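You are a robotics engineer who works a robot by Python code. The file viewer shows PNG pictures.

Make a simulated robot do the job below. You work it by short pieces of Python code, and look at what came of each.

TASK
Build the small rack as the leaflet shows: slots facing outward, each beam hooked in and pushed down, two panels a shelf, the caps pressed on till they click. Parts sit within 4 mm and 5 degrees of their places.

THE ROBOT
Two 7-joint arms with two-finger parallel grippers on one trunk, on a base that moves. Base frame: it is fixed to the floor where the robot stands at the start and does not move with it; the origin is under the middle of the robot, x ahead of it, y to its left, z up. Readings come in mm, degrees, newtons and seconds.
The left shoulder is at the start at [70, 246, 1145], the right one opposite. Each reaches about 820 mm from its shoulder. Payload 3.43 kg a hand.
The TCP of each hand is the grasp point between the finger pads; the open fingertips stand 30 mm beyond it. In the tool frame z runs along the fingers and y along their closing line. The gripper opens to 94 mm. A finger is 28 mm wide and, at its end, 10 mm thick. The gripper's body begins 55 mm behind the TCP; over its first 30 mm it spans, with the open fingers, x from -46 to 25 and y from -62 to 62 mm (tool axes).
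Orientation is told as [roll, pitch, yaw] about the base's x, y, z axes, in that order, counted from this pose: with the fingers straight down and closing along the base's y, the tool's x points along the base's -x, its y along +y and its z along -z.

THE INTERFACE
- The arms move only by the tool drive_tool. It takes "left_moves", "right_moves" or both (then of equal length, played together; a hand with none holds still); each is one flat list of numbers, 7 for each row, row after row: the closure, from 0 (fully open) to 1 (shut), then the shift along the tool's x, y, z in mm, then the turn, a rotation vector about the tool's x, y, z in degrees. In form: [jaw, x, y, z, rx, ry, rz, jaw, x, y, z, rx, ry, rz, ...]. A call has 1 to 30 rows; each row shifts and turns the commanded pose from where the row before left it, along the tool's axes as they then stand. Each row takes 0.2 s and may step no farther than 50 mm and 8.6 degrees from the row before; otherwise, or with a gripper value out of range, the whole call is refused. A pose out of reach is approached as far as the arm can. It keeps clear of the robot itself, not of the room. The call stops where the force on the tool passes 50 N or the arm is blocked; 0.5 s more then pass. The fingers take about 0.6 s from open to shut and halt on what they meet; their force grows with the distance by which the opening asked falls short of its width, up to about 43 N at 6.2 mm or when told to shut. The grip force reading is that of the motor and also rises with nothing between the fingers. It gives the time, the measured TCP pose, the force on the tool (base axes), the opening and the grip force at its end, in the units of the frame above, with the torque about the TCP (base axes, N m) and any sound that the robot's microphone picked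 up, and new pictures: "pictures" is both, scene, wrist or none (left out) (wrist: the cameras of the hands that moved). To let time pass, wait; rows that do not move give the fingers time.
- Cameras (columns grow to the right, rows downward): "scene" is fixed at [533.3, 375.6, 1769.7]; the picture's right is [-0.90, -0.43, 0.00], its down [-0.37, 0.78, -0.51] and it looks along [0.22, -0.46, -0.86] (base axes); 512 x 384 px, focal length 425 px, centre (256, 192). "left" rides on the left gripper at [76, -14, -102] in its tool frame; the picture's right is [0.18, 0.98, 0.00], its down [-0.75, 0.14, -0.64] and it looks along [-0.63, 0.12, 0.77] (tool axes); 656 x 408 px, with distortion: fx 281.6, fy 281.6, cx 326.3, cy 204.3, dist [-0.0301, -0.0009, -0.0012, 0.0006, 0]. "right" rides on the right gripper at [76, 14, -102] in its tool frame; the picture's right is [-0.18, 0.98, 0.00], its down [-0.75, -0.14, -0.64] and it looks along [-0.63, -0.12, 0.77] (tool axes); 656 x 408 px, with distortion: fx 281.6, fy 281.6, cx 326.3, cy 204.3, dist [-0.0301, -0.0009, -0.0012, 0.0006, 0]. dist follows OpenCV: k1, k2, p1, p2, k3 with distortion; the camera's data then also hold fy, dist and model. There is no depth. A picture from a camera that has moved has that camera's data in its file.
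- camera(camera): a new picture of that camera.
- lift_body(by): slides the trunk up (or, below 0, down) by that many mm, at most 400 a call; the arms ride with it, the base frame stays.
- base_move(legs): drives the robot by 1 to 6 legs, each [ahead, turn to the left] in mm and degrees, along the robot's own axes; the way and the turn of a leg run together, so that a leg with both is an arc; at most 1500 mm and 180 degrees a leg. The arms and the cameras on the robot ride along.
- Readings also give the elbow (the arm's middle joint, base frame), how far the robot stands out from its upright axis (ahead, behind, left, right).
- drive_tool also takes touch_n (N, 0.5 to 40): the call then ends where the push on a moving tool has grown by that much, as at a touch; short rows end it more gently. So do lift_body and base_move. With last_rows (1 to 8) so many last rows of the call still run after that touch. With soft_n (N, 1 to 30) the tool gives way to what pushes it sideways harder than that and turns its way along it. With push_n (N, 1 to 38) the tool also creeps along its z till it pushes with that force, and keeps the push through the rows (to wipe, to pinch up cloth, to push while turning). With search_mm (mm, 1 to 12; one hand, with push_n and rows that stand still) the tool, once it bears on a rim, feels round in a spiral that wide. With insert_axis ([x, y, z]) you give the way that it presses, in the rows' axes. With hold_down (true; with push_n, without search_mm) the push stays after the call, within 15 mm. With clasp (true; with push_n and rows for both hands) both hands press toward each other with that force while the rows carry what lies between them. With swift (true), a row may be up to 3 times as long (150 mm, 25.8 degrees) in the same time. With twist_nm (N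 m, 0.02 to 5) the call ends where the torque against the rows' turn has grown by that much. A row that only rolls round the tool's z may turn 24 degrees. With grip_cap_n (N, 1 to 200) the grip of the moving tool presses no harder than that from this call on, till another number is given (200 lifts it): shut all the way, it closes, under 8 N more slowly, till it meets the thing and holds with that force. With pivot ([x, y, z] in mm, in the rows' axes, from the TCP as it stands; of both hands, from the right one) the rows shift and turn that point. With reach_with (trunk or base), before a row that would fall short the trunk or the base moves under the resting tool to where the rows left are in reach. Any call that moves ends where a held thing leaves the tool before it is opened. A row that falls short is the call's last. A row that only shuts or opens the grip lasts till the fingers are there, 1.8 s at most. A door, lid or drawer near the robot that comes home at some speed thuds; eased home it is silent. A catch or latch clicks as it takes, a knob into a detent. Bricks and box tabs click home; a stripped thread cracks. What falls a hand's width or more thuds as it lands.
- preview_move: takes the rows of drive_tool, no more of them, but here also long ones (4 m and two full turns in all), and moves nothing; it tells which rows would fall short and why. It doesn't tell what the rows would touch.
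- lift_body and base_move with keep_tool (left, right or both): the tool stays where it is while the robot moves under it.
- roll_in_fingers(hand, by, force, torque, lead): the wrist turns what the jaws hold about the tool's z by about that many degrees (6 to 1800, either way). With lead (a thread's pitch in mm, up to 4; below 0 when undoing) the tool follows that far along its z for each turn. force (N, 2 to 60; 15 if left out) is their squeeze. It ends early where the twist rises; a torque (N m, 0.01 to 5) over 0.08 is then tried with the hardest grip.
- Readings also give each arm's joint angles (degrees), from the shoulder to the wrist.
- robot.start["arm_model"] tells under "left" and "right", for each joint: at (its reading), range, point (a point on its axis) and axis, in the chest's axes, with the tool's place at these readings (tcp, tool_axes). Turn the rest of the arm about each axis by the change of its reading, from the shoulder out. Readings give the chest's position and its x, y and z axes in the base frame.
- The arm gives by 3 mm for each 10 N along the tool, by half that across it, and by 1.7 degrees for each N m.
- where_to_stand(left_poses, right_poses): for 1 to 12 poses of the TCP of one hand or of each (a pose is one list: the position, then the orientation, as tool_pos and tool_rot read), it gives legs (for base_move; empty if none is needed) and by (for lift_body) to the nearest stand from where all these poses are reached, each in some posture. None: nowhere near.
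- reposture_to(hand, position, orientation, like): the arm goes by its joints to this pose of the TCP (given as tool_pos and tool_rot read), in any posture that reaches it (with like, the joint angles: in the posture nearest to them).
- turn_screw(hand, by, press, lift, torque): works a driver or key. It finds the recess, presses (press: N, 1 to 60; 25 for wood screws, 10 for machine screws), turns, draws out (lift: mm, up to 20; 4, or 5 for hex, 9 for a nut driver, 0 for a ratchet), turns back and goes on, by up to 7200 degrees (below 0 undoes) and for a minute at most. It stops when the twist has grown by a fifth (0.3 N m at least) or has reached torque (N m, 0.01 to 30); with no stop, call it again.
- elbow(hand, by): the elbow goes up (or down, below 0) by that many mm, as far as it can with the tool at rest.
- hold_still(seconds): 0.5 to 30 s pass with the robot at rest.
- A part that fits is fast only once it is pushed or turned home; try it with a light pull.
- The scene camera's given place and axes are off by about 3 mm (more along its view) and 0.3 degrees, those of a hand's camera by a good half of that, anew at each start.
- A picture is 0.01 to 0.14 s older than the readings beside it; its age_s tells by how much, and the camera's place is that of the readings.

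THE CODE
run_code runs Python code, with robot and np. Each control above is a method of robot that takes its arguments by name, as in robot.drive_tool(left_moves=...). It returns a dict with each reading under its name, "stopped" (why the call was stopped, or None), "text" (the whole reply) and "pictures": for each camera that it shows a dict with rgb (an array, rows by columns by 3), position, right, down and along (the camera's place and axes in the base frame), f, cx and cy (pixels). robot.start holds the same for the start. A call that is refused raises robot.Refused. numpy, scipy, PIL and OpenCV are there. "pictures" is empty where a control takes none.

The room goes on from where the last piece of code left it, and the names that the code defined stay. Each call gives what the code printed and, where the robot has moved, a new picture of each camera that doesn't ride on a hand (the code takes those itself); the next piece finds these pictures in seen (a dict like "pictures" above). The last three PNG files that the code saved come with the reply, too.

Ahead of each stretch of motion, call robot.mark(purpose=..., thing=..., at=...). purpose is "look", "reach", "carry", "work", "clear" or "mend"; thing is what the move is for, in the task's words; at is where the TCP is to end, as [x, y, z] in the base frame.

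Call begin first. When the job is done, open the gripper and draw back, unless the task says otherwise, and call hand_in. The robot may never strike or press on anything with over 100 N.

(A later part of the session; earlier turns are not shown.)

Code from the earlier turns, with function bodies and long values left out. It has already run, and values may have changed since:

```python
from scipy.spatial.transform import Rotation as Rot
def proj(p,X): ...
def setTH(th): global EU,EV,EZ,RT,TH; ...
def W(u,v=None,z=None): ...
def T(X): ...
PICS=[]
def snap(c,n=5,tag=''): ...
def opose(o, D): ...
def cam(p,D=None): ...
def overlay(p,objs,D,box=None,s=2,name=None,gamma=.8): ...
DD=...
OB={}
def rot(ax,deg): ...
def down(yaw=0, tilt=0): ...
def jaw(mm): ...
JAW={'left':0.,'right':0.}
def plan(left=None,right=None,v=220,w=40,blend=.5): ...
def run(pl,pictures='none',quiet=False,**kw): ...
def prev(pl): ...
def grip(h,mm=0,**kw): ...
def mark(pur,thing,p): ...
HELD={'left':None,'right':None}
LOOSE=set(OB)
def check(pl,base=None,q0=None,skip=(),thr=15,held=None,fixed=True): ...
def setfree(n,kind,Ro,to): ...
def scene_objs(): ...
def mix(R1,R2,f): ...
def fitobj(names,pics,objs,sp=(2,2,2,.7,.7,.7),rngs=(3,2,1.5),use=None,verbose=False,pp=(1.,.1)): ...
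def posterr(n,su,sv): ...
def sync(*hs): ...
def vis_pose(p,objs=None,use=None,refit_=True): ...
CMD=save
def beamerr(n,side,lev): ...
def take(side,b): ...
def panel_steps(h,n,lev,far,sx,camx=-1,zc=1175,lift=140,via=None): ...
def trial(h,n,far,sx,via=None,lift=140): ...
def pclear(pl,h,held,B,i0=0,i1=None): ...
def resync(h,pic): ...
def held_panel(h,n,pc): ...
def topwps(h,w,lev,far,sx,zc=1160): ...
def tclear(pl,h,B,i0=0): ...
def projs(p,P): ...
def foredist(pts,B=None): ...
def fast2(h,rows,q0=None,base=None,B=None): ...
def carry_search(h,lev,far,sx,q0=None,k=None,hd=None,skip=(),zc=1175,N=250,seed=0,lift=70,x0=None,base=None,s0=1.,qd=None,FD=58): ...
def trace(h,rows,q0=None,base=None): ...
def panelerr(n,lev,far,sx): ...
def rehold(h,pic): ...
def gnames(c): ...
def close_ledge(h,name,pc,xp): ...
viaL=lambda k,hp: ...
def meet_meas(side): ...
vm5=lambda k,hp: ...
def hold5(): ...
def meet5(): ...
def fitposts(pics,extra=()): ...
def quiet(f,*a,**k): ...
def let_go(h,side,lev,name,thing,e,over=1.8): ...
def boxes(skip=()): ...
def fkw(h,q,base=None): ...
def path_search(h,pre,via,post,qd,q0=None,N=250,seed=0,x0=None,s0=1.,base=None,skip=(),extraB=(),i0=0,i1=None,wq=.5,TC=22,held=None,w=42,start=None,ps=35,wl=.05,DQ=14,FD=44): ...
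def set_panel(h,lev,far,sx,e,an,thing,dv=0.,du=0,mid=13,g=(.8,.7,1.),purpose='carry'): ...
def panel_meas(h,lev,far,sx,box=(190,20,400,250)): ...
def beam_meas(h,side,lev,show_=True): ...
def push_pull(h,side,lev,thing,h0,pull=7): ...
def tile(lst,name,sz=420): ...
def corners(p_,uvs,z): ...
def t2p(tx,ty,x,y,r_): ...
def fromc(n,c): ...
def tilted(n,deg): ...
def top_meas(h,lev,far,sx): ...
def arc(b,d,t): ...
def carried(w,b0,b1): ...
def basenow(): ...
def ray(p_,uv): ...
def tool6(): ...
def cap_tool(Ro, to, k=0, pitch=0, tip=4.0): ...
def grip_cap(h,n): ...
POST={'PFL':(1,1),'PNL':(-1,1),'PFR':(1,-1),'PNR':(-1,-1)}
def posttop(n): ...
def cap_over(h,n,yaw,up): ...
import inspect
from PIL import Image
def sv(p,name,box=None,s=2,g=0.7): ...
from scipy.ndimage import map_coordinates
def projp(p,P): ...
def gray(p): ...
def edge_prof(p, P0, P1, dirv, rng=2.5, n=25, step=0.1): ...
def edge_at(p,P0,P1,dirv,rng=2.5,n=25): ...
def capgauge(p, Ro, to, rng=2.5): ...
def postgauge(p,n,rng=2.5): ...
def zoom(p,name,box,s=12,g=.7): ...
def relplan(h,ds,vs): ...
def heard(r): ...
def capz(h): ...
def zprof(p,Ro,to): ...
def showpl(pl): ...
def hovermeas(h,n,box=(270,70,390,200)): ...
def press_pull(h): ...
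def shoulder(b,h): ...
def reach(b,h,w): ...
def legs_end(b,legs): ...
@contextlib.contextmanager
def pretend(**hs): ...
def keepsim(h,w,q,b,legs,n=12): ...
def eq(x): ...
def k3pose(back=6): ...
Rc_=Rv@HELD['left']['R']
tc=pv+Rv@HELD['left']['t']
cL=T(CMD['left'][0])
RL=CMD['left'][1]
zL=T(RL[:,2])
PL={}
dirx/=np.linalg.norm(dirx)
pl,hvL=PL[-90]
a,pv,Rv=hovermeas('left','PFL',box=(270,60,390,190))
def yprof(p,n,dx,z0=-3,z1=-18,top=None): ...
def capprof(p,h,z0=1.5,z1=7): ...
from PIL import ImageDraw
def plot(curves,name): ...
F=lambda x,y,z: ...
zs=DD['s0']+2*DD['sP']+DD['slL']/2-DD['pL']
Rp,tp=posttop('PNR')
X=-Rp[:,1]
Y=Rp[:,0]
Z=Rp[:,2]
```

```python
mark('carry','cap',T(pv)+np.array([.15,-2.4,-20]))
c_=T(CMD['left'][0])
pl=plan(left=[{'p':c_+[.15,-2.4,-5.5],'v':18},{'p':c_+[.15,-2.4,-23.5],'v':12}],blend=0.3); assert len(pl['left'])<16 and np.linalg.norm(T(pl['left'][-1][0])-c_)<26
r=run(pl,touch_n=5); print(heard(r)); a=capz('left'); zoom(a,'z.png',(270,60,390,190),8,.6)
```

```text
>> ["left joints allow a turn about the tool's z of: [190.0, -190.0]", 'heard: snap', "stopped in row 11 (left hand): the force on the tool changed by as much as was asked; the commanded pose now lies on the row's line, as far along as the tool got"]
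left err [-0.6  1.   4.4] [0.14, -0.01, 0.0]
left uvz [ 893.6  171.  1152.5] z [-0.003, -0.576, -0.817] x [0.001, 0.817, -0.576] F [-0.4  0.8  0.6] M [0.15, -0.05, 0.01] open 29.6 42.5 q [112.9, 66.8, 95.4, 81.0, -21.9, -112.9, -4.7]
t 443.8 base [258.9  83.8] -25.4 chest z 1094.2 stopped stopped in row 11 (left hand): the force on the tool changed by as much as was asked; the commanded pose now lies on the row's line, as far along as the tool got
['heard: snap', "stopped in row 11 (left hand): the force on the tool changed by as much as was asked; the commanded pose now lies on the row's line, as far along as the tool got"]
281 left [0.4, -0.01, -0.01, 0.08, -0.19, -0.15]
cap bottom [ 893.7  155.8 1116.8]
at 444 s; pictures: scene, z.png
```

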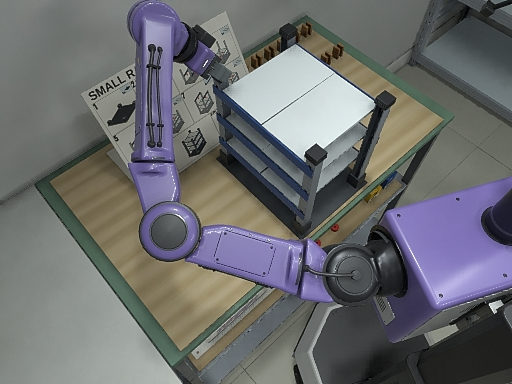

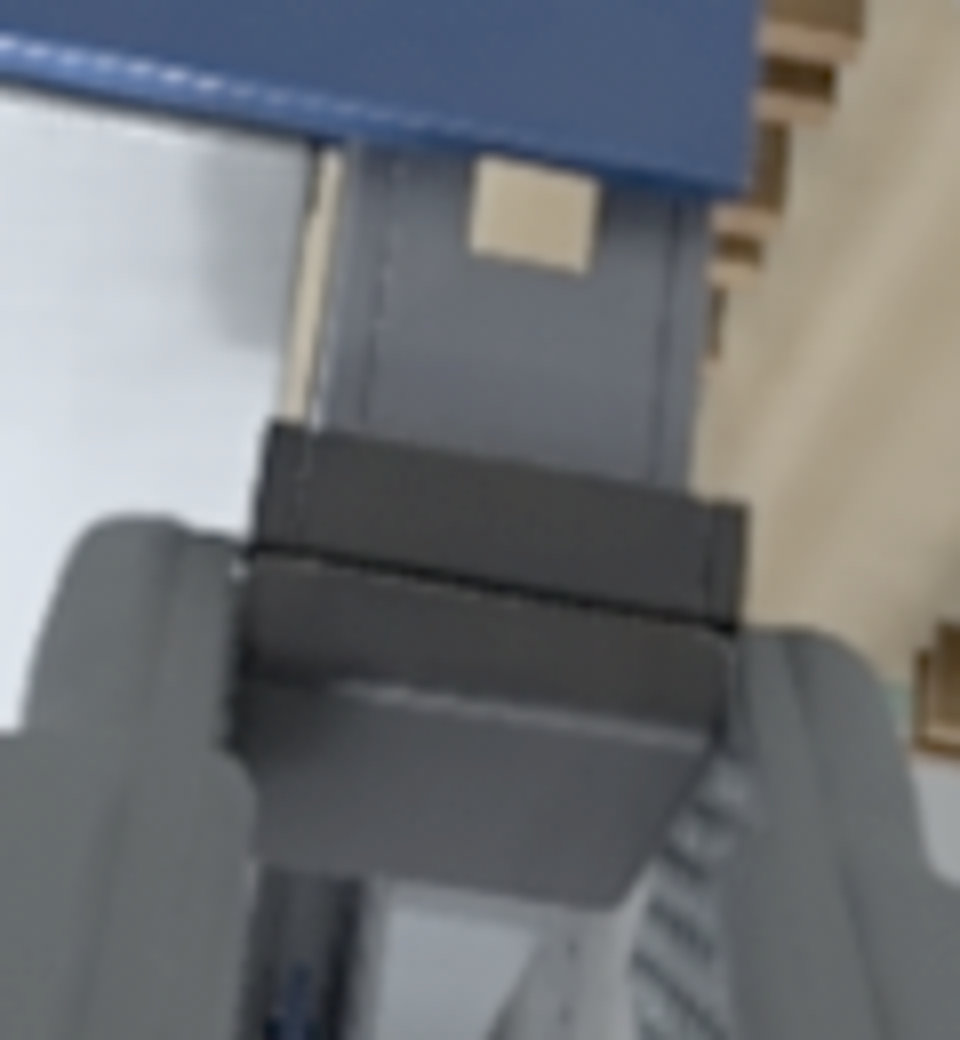

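```python
a=press_pull('left')
pv,Rv=vis_pose(a,refit_=False); setfree('c1','cap',Rv@HELD['left']['R'],pv+Rv@HELD['left']['t']); HELD['left']=None; LOOSE.add('c1')
cL=T(CMD['left'][0]); RL=CMD['left'][1]; zL=T(RL[:,2])
Rend=down(-75,45); print(np.round(T(Rend[:,2]),2),np.round(T(Rend[:,0]),2))
wl=[{'p':cL-zL*14+[0,0,26],'v':120},{'p':np.array([850,270,1215.]),'R':mix(RL,Rend,.5)},{'p':np.array([770,400,1170.]),'R':Rend,'j':jaw(70)}]
with pretend():
    JAW['left']=jaw(46); pl=plan(left=wl)
check(pl,thr=50); prev(pl)
```

```text
>> ["left joints allow a turn about the tool's z of: [190.0, -190.0]", "stopped in row 7 (left hand): the force on the tool changed by as much as was asked; the commanded pose now lies on the row's line, as far along as the tool got"]
left err [-0.1 -0.5 10. ] [0.1, -0.0, -0.0]
left uvz [ 893.5  170.5 1152.5] z [-0.003, -0.575, -0.818] x [0.001, 0.818, -0.575] F [0.1 0.3 1.7] M [0.12, -0.07, 0.03] open 29.6 43.0 q [113.3, 66.7, 94.9, 81.0, -21.9, -112.7, -4.8]
t 445.8 base [258.9  83.8] -25.4 chest z 1094.1 stopped stopped in row 7 (left hand): the force on the tool changed by as much as was asked; the commanded pose now lies on the row's line, as far along as the tool got
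["stopped in row 7 (left hand): the force on the tool changed by as much as was asked; the commanded pose now lies on the row's line, as far along as the tool got"]
282 left [0.29, -0.25, -0.42, 0.07, -0.12, -0.12]
cap bottom [ 893.4  155.2 1116.4]
>> ["left joints allow a turn about the tool's z of: [190.0, -190.0]", "stopped in row 6 (left hand): the force on the tool changed by as much as was asked; the commanded pose now lies on the row's line, as far along as the tool got"]
left err [-0.2  0.  -5. ] [-0.0, 0.0, 0.0]
left uvz [ 893.3  170.5 1152.5] z [-0.003, -0.575, -0.818] x [0.001, 0.818, -0.575] F [ 0.8  2.  -3.4] M [0.16, -0.05, 0.0] open 29.6 43.7 q [113.5, 66.8, 94.8, 81.3, -21.9, -112.6, -4.7]
t 447.6 base [258.9  83.8] -25.4 chest z 1094.3 stopped stopped in row 6 (left hand): the force on the tool changed by as much as was asked; the commanded pose now lies on the row's line, as far along as the tool got
["stopped in row 6 (left hand): the force on the tool changed by as much as was asked; the commanded pose now lies on the row's line, as far along as the tool got"]
283 left [0.77, 0.85, 0.09, 0.06, -0.06, -0.01]
cap bottom [ 892.5  156.9 1116.4]
[ 0.7 -0.  -0.7] [-0.2  1.  -0.2]
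rows 12 ik err 0.0 joint margin {'left': [14, 4, 11]} end q {'left': [135, 111, 100, 130, -50, -134, 9]}
  near: left tip-c1 7.4@0; left tip-PFL 10.3@0; left finger-c1 14.3@0; left finger-PFL 22.6@0; left tip-S2f 29.0@0; left tip-L2b 30.2@0; left finger-L2b 47.7@0; left finger-S2f 48.2@0
12 rows: every row is in reach
at 448 s; pictures: scene
```

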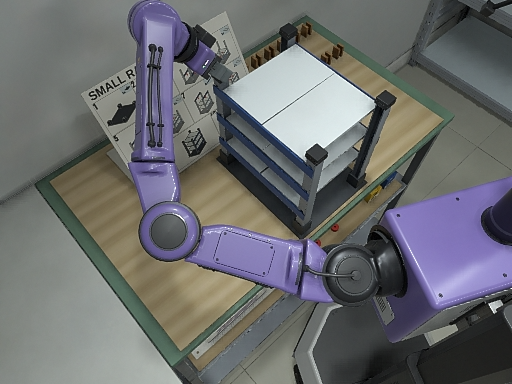

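```python
Rend=rot(np.array([1.,0,0]),10)@RL; print(np.round(T(Rend[:,2]),2))
if T(Rend[:,2])[2]>zL[2]: Rend=rot(np.array([1.,0,0]),-10)@RL
print(np.round(T(Rend[:,2]),2)); assert abs(T(Rend[:,2])[0])<.1
end=np.array([805,410,1180.])
wl=[{'p':cL-zL*14+[0,0,26],'v':120},{'p':np.array([865,270,1205.]),'R':mix(RL,Rend,.5)},{'p':end,'R':Rend,'j':jaw(90)}]
with pretend():
    JAW['left']=jaw(46); pl=plan(left=wl)
check(pl,thr=40); assert len(pl['left'])<14
mark('clear','cap',end); grip('left',46); pl=plan(left=wl); r=run(pl)
a=snap('left',10); s_=snap('scene',10); b=snap('right',8)
zoom(a,'a.png',(0,0,656,408),2,.7); zoom(s_,'s.png',(190,10,420,250),5,.8); zoom(b,'b.png',(0,0,656,408),2,.7)
```

```text
[-0.  -0.4 -0.9]
[-0.  -0.4 -0.9]
rows 10 ik err 666.4 joint margin {'left': [0, 1, 7]} end q {'left': [81, 53, 147, 47, 110, -164, 172]}
  near: left tip-c1 7.4@0; left tip-PFL 10.3@0; left finger-c1 14.5@0; left finger-PFL 22.9@0; left tip-S2f 29.4@0; left tip-L2b 30.5@0
left grip 45.6 0.0 F [0.3 0.3 0.2] stopped None
>> ['left hand out of reach, approached as far as the arm can: row 9 (row 9: joint 1, 6 at its end (1 is at the shoulder); short by 25.0 mm and 1.0 degrees)', "left joints allow a turn about the tool's z of: [190.0, -150.0]"]
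left err [ 14.2 -31.5   4.5] [-1.4, 0.07, 0.16]
left uvz [ 819.2  378.5 1184.5] z [-0.003, -0.446, -0.895] x [-0.002, 0.895, -0.446] F [ 0.2 -0.3  0.4] M [-0.03, 0.03, 0.0] open 87.6 0.1 q [166.7, 85.9, 54.6, 83.4, 12.8, -164.6, 22.7]
t 451.6 base [258.9  83.8] -25.4 chest z 1094.3 stopped None
at 452 s; pictures: scene, a.png, s.png, b.png
```

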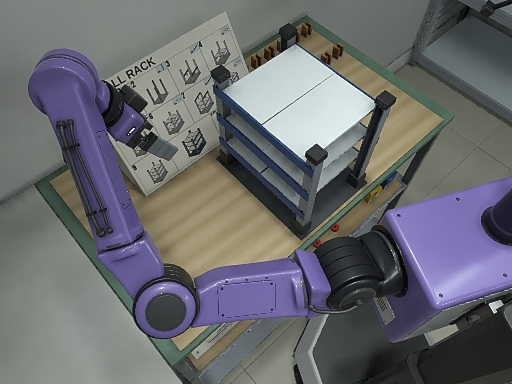

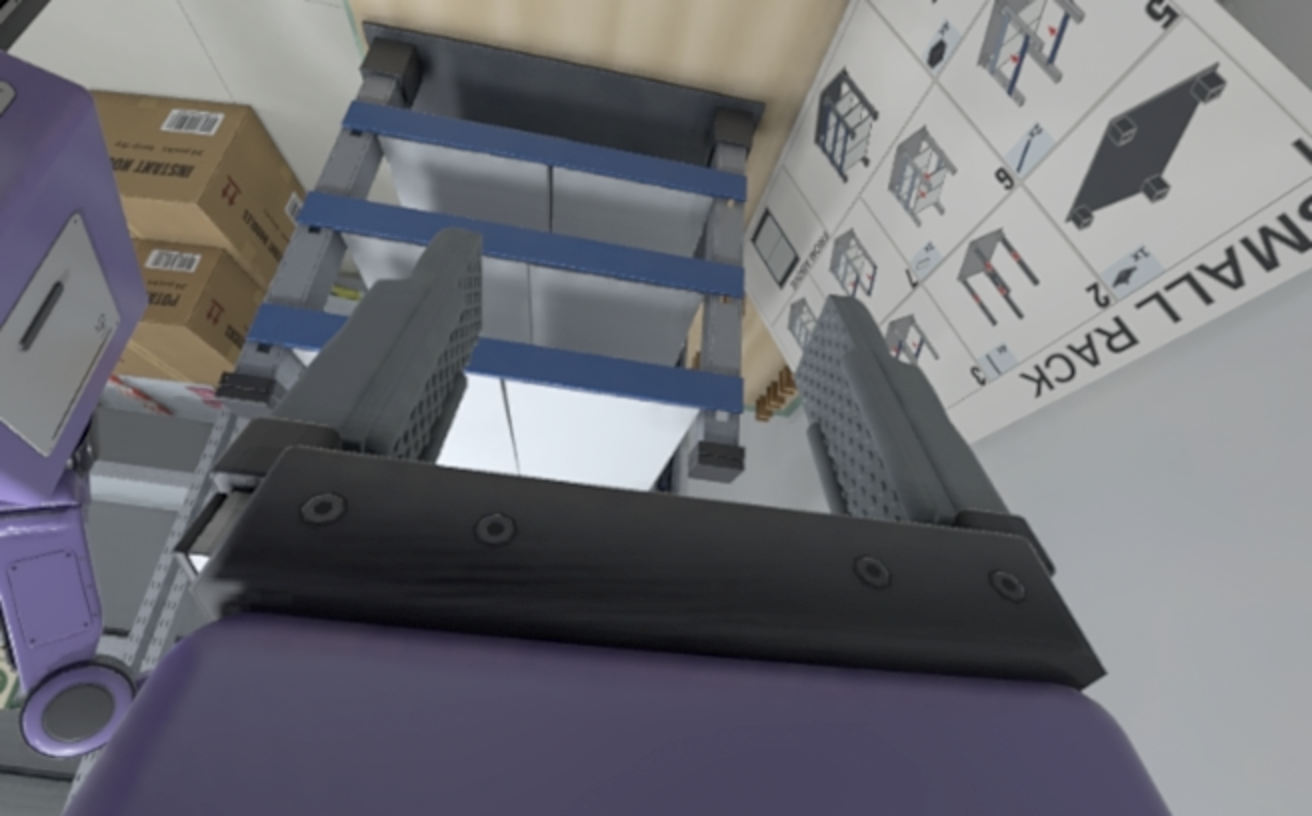

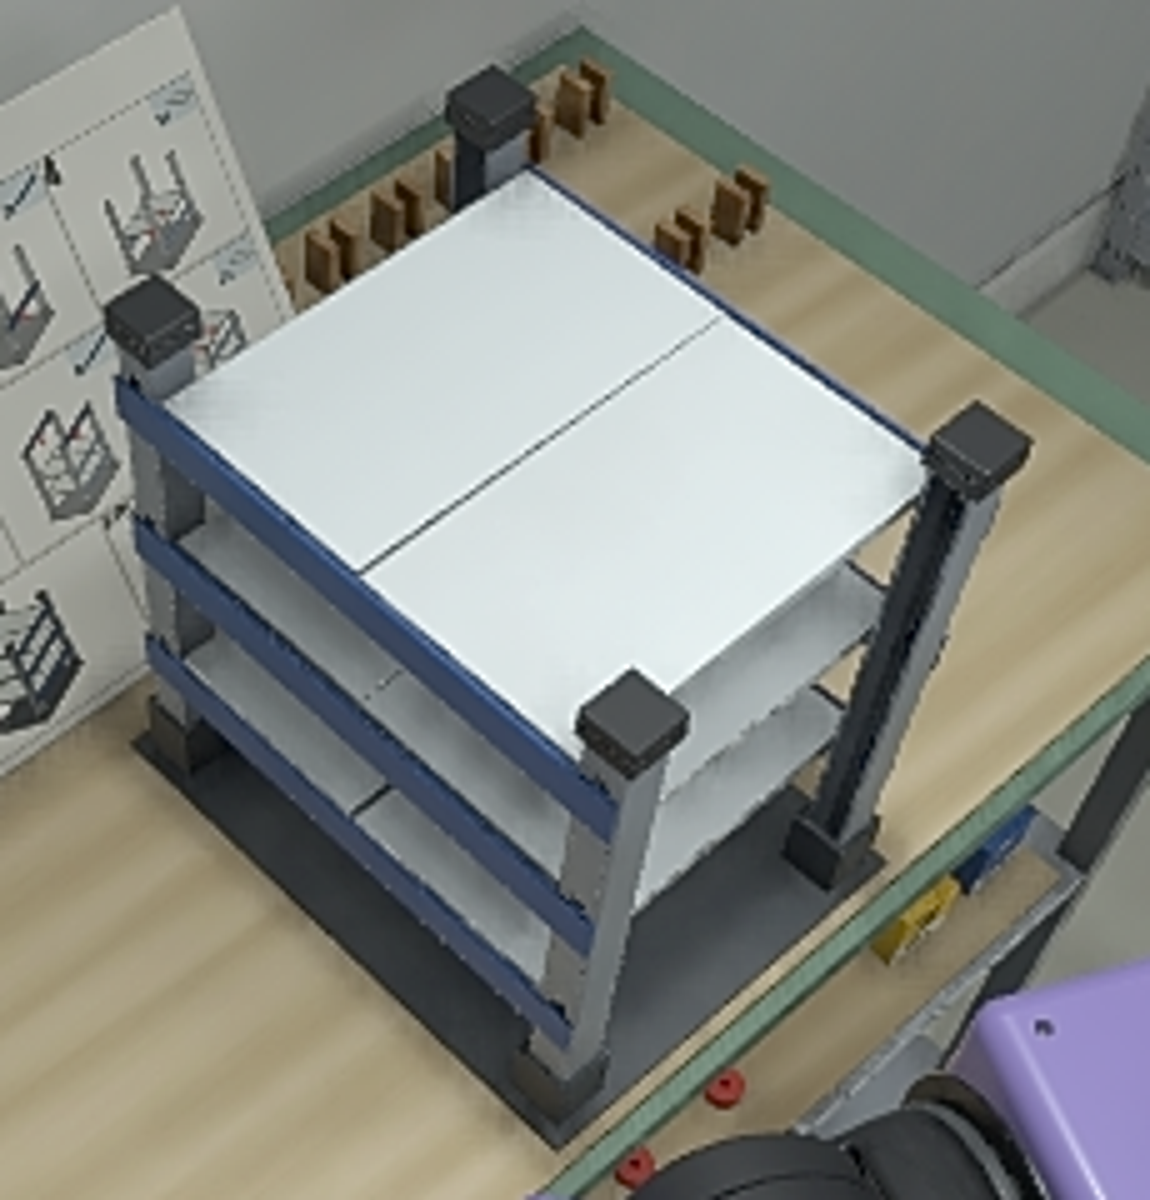

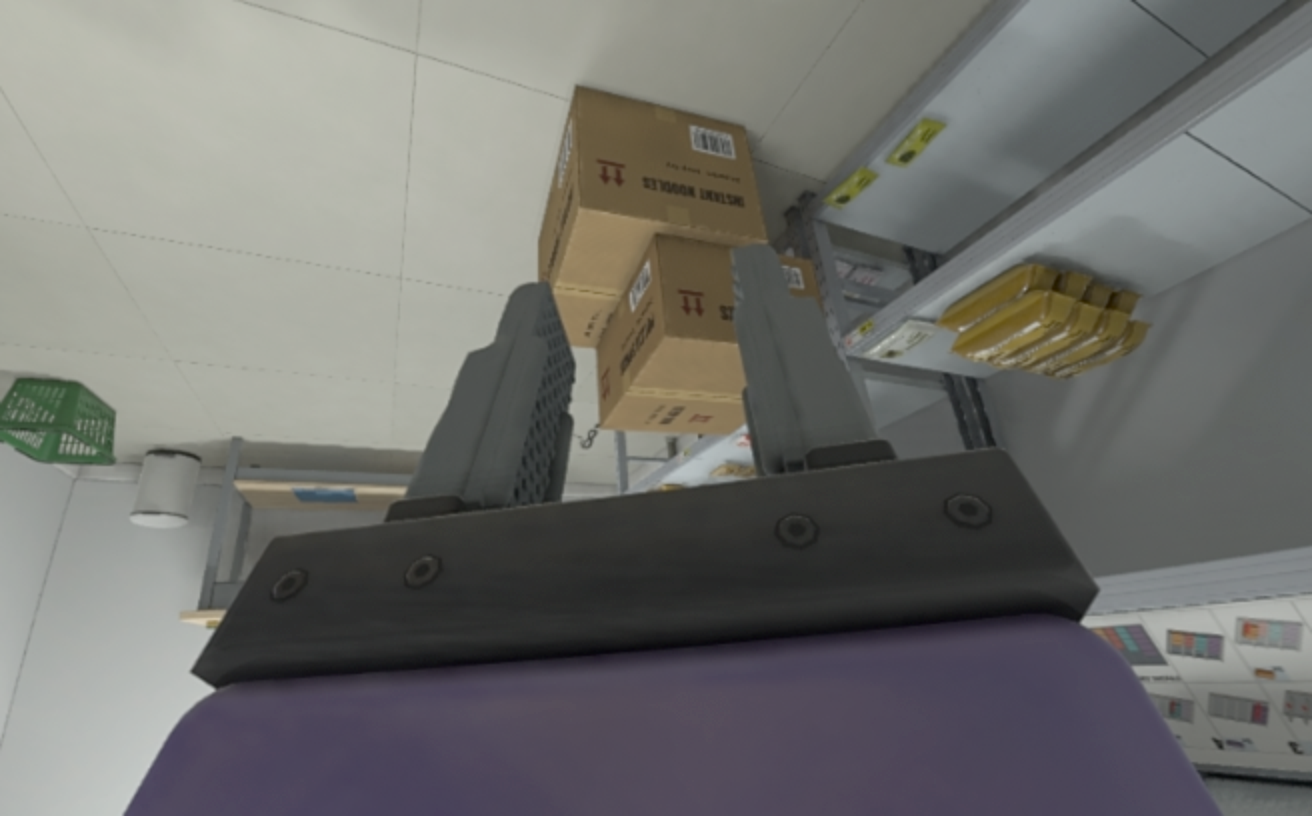

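```python
DD['cA']=DD['cB']=30.2; DD['cH']=16.5
# set each cap's model to its nominal seat, then fit
for cn,pn in (('c2','PNL'),('c4','PNR'),('c3','PFR'),('c1','PFL')):
    Rp,tp=posttop(pn); setfree(cn,'cap',Rp,tp-Rp[:,2]*8.6)
fitobj([],[a,s_],[o for o in scene_objs() if o['name'] not in('c1','c2','c3','c4')],pp=(1.5,.15),rngs=(4,2.5,1.5))
quiet(fitobj,['PNL','PFL','PNR','PFR'],[a,s_],scene_objs(),sp=(.4,.4,.3,.3,.3,.3),pp=(.2,.03),rngs=(2,1.5))
for cn,pn in (('c2','PNL'),('c4','PNR'),('c3','PFR'),('c1','PFL')):
    Rp,tp=posttop(pn); setfree(cn,'cap',Rp,tp-Rp[:,2]*8.6)
quiet(fitobj,['c1','c2','c3','c4'],[a,s_],scene_objs(),sp=(.6,.6,3,1,1,1),pp=(.1,.02),rngs=(2.5,1.5))
for cn,pn in (('c2','PNL'),('c4','PNR'),('c3','PFR'),('c1','PFL')):
    Rq,tq=opose(OB[cn],DD); print(cn,np.round(T(tq),1),'tilt',round(float(np.degrees(np.arccos(Rq[2,2]))),1)); posterr(pn,*POST[pn])
overlay(a,scene_objs(),DD,box=(95,0,400,250),s=4,name='a.png',gamma=.7); overlay(s_,scene_objs(),DD,box=(200,10,410,250),s=5,name='s.png')
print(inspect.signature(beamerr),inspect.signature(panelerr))
```

```text
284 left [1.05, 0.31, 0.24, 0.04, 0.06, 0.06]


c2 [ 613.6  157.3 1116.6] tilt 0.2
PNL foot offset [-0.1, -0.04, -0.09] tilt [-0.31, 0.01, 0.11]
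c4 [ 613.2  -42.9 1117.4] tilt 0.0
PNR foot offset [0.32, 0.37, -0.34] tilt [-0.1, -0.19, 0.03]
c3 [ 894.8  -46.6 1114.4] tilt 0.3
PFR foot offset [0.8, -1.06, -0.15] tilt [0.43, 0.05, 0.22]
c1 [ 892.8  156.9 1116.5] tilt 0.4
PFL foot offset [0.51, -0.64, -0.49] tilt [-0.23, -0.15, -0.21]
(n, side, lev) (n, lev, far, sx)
at 452 s; pictures: a.png, s.png
```

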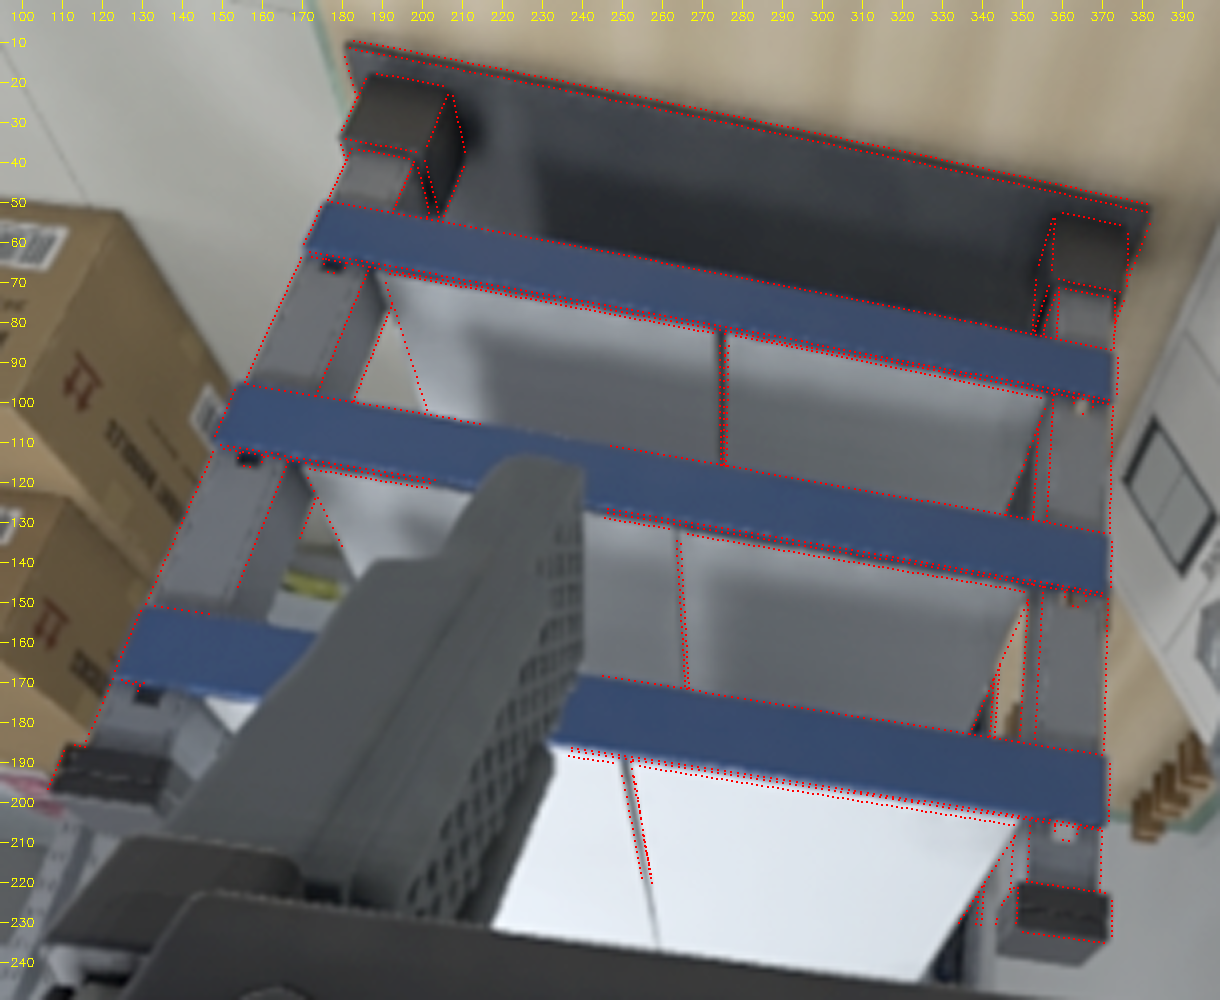

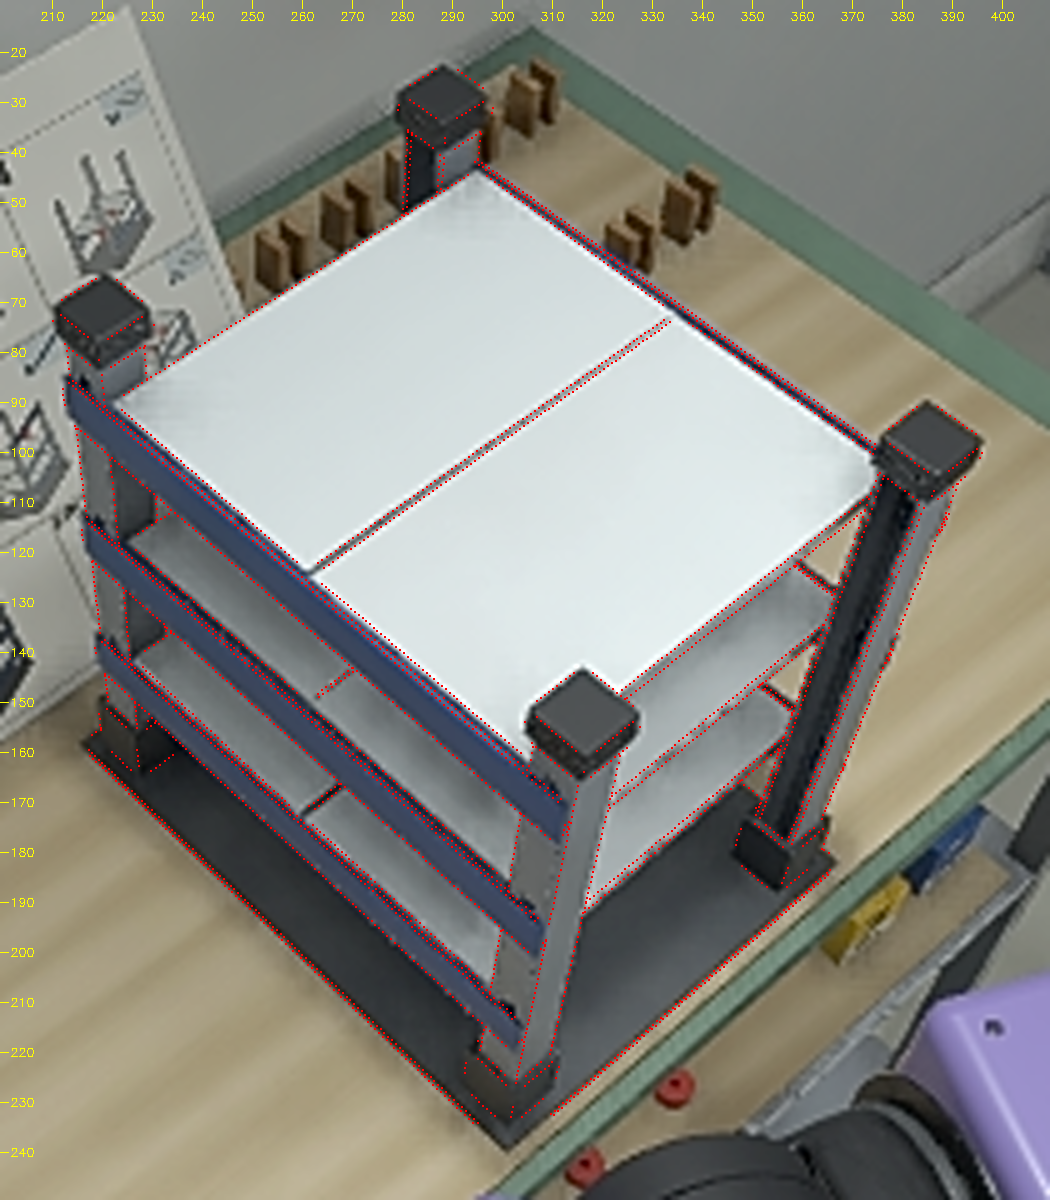

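```python
Rb,tb=opose(OB['B'],DD)
for cn,pn in (('c2','PNL'),('c4','PNR'),('c3','PFR'),('c1','PFL')):
    Rq,tq=opose(OB[cn],DD); setfree(cn,'cap',Rq,tq+EZ*(1116.45-T(tq)[2]))
quiet(fitobj,['c1','c2','c3','c4'],[a,s_],scene_objs(),sp=(3,3,.05,.3,.3,1),pp=(.1,.02),rngs=(2.5,1.5))
for cn,pn in (('c2','PNL'),('c4','PNR'),('c3','PFR'),('c1','PFL')):
    su,sv_=POST[pn]; nom=tb+Rb@np.array([su*DD['sU']/2,sv_*DD['sV']/2,0]); print(cn,'off its place (u,v)',np.round((T(opose(OB[cn],DD)[1])-T(nom))[:2],1))
quiet(fitobj,['L0','L1b','L2b'],[a,s_],scene_objs(),sp=(1,.7,1.5,.3,.4,.3),pp=(.1,.02),rngs=(2,1.5))
quiet(fitobj,['S0f','S0n','S1f','S1n','S2f','S2n'],[a,s_],scene_objs(),sp=(1,1,1,.4,.4,.4),pp=(.1,.02),rngs=(1.5,1.2))
for n,side,lev in (('L0',1,0),('L1b',1,1),('L2b',1,2),('R1b',-1,1),('R2b',-1,2),('R0',-1,0)): beamerr(n,side,lev)
for n,lev,far,sx in (('S0f',0,1,1),('S0n',0,0,-1),('S1f',1,1,1),('S1n',1,0,-1),('S2f',2,1,-1),('S2n',2,0,-1)):
    print(n,np.round(T(opose(OB[n],DD)[1]),1)); 
    try: panelerr(n,lev,far,sx)
    except Exception as e: print(e)
overlay(PICS[262],[OB[k] for k in ('R0','R1b','R2b','PNR','PFR')],DD,box=(0,0,350,160),s=4,name='r.png',gamma=.6)
zoom(s_,'s.png',(0,0,512,384),2,.9)
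```

```text
c2 off its place (u,v) [0.4 0.8]
c4 off its place (u,v) [0.4 0.2]
c3 off its place (u,v) [0.3 0. ]
c1 off its place (u,v) [-0.3 -0.1]


L0 near hook [0.55, 1.05, 1.18] far hook [0.55, 1.1, 0.74] rot [0.76, 0.09, 0.01]
L1b near hook [-0.55, 0.9, 0.94] far hook [-0.55, 1.18, 1.29] rot [0.42, -0.07, 0.06]
L2b near hook [0.35, 1.1, 0.45] far hook [0.35, 1.6, 1.65] rot [-0.1, -0.25, 0.1]
R1b near hook [0.18, -0.3, -0.07] far hook [0.18, -0.72, -0.1] rot [-0.89, 0.01, -0.09]
R2b near hook [0.39, -1.84, 0.41] far hook [0.39, -1.29, 1.37] rot [-0.15, -0.2, 0.11]
R0 near hook [0.72, -0.09, -1.14] far hook [0.7, -1.52, 1.94] rot [-1.11, -0.63, -0.3]
S0f [879.   57.3 909.7]
S0f centre [0.58, 1.33, -0.51] rot [-0.07, -0.38, -0.44]
S0n [753.2  57.1 909.4]
S0n centre [0.79, 0.62, -0.43] rot [-0.28, -0.02, 0.12]
S1f [877.7  55.9 999.8]
S1f centre [-0.72, -0.61, 0.0] rot [0.03, 0.05, 0.06]
S1n [752.6  56.1 999.7]
S1n centre [0.16, -0.27, -0.04] rot [-0.03, 0.07, 0.08]
S2f [ 877.9   56.2 1090.2]
S2f centre [-0.49, -0.22, -0.12] rot [0.06, -0.47, 0.01]
S2n [ 751.3   56.3 1089.6]
S2n centre [-1.13, -0.02, -0.18] rot [-0.0, 0.03, 0.01]
at 452 s; pictures: r.png, s.png
```

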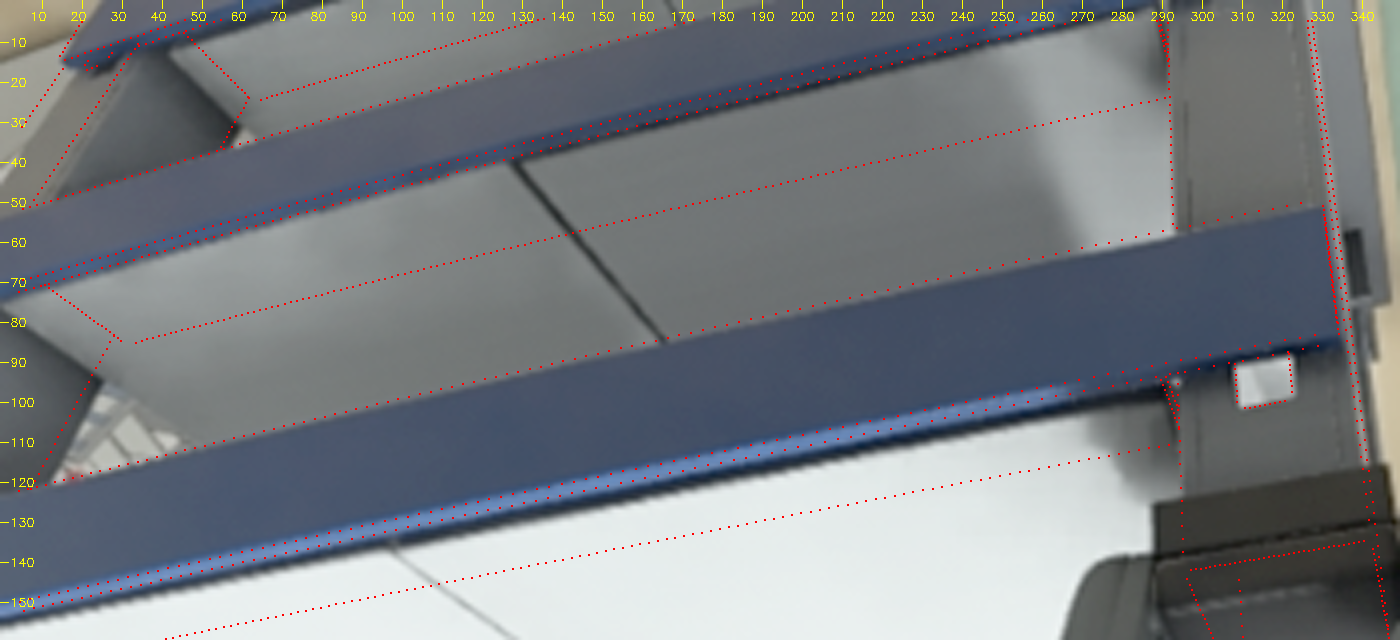

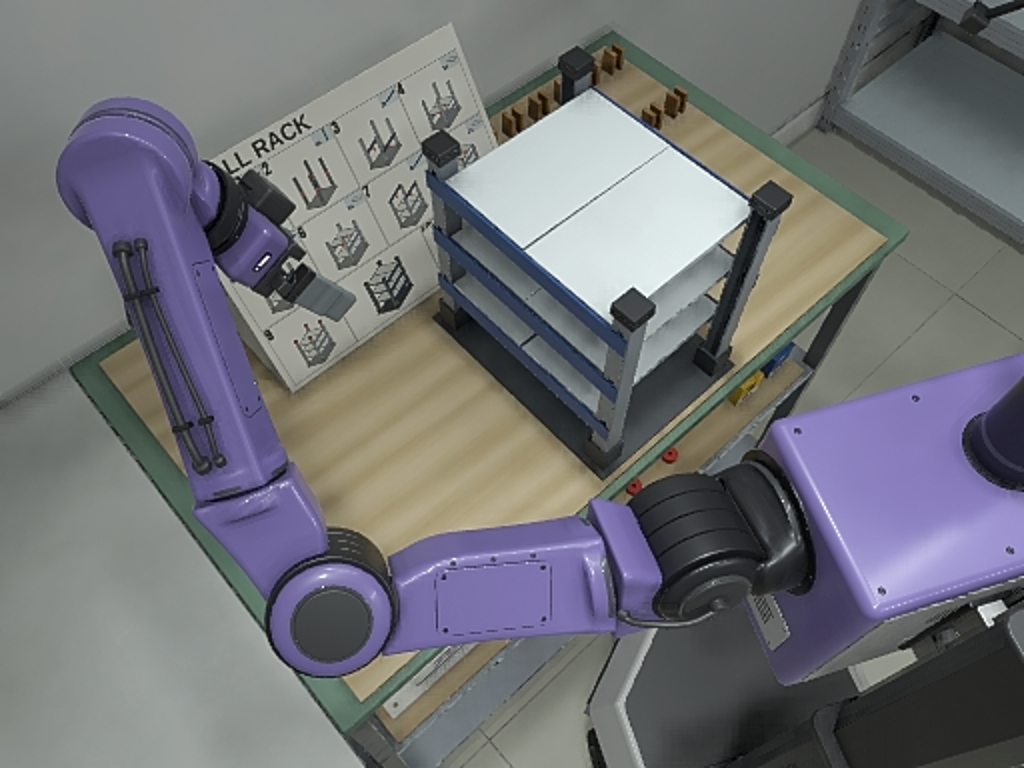

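Request:
hand_in()

```text
Handed in.
```

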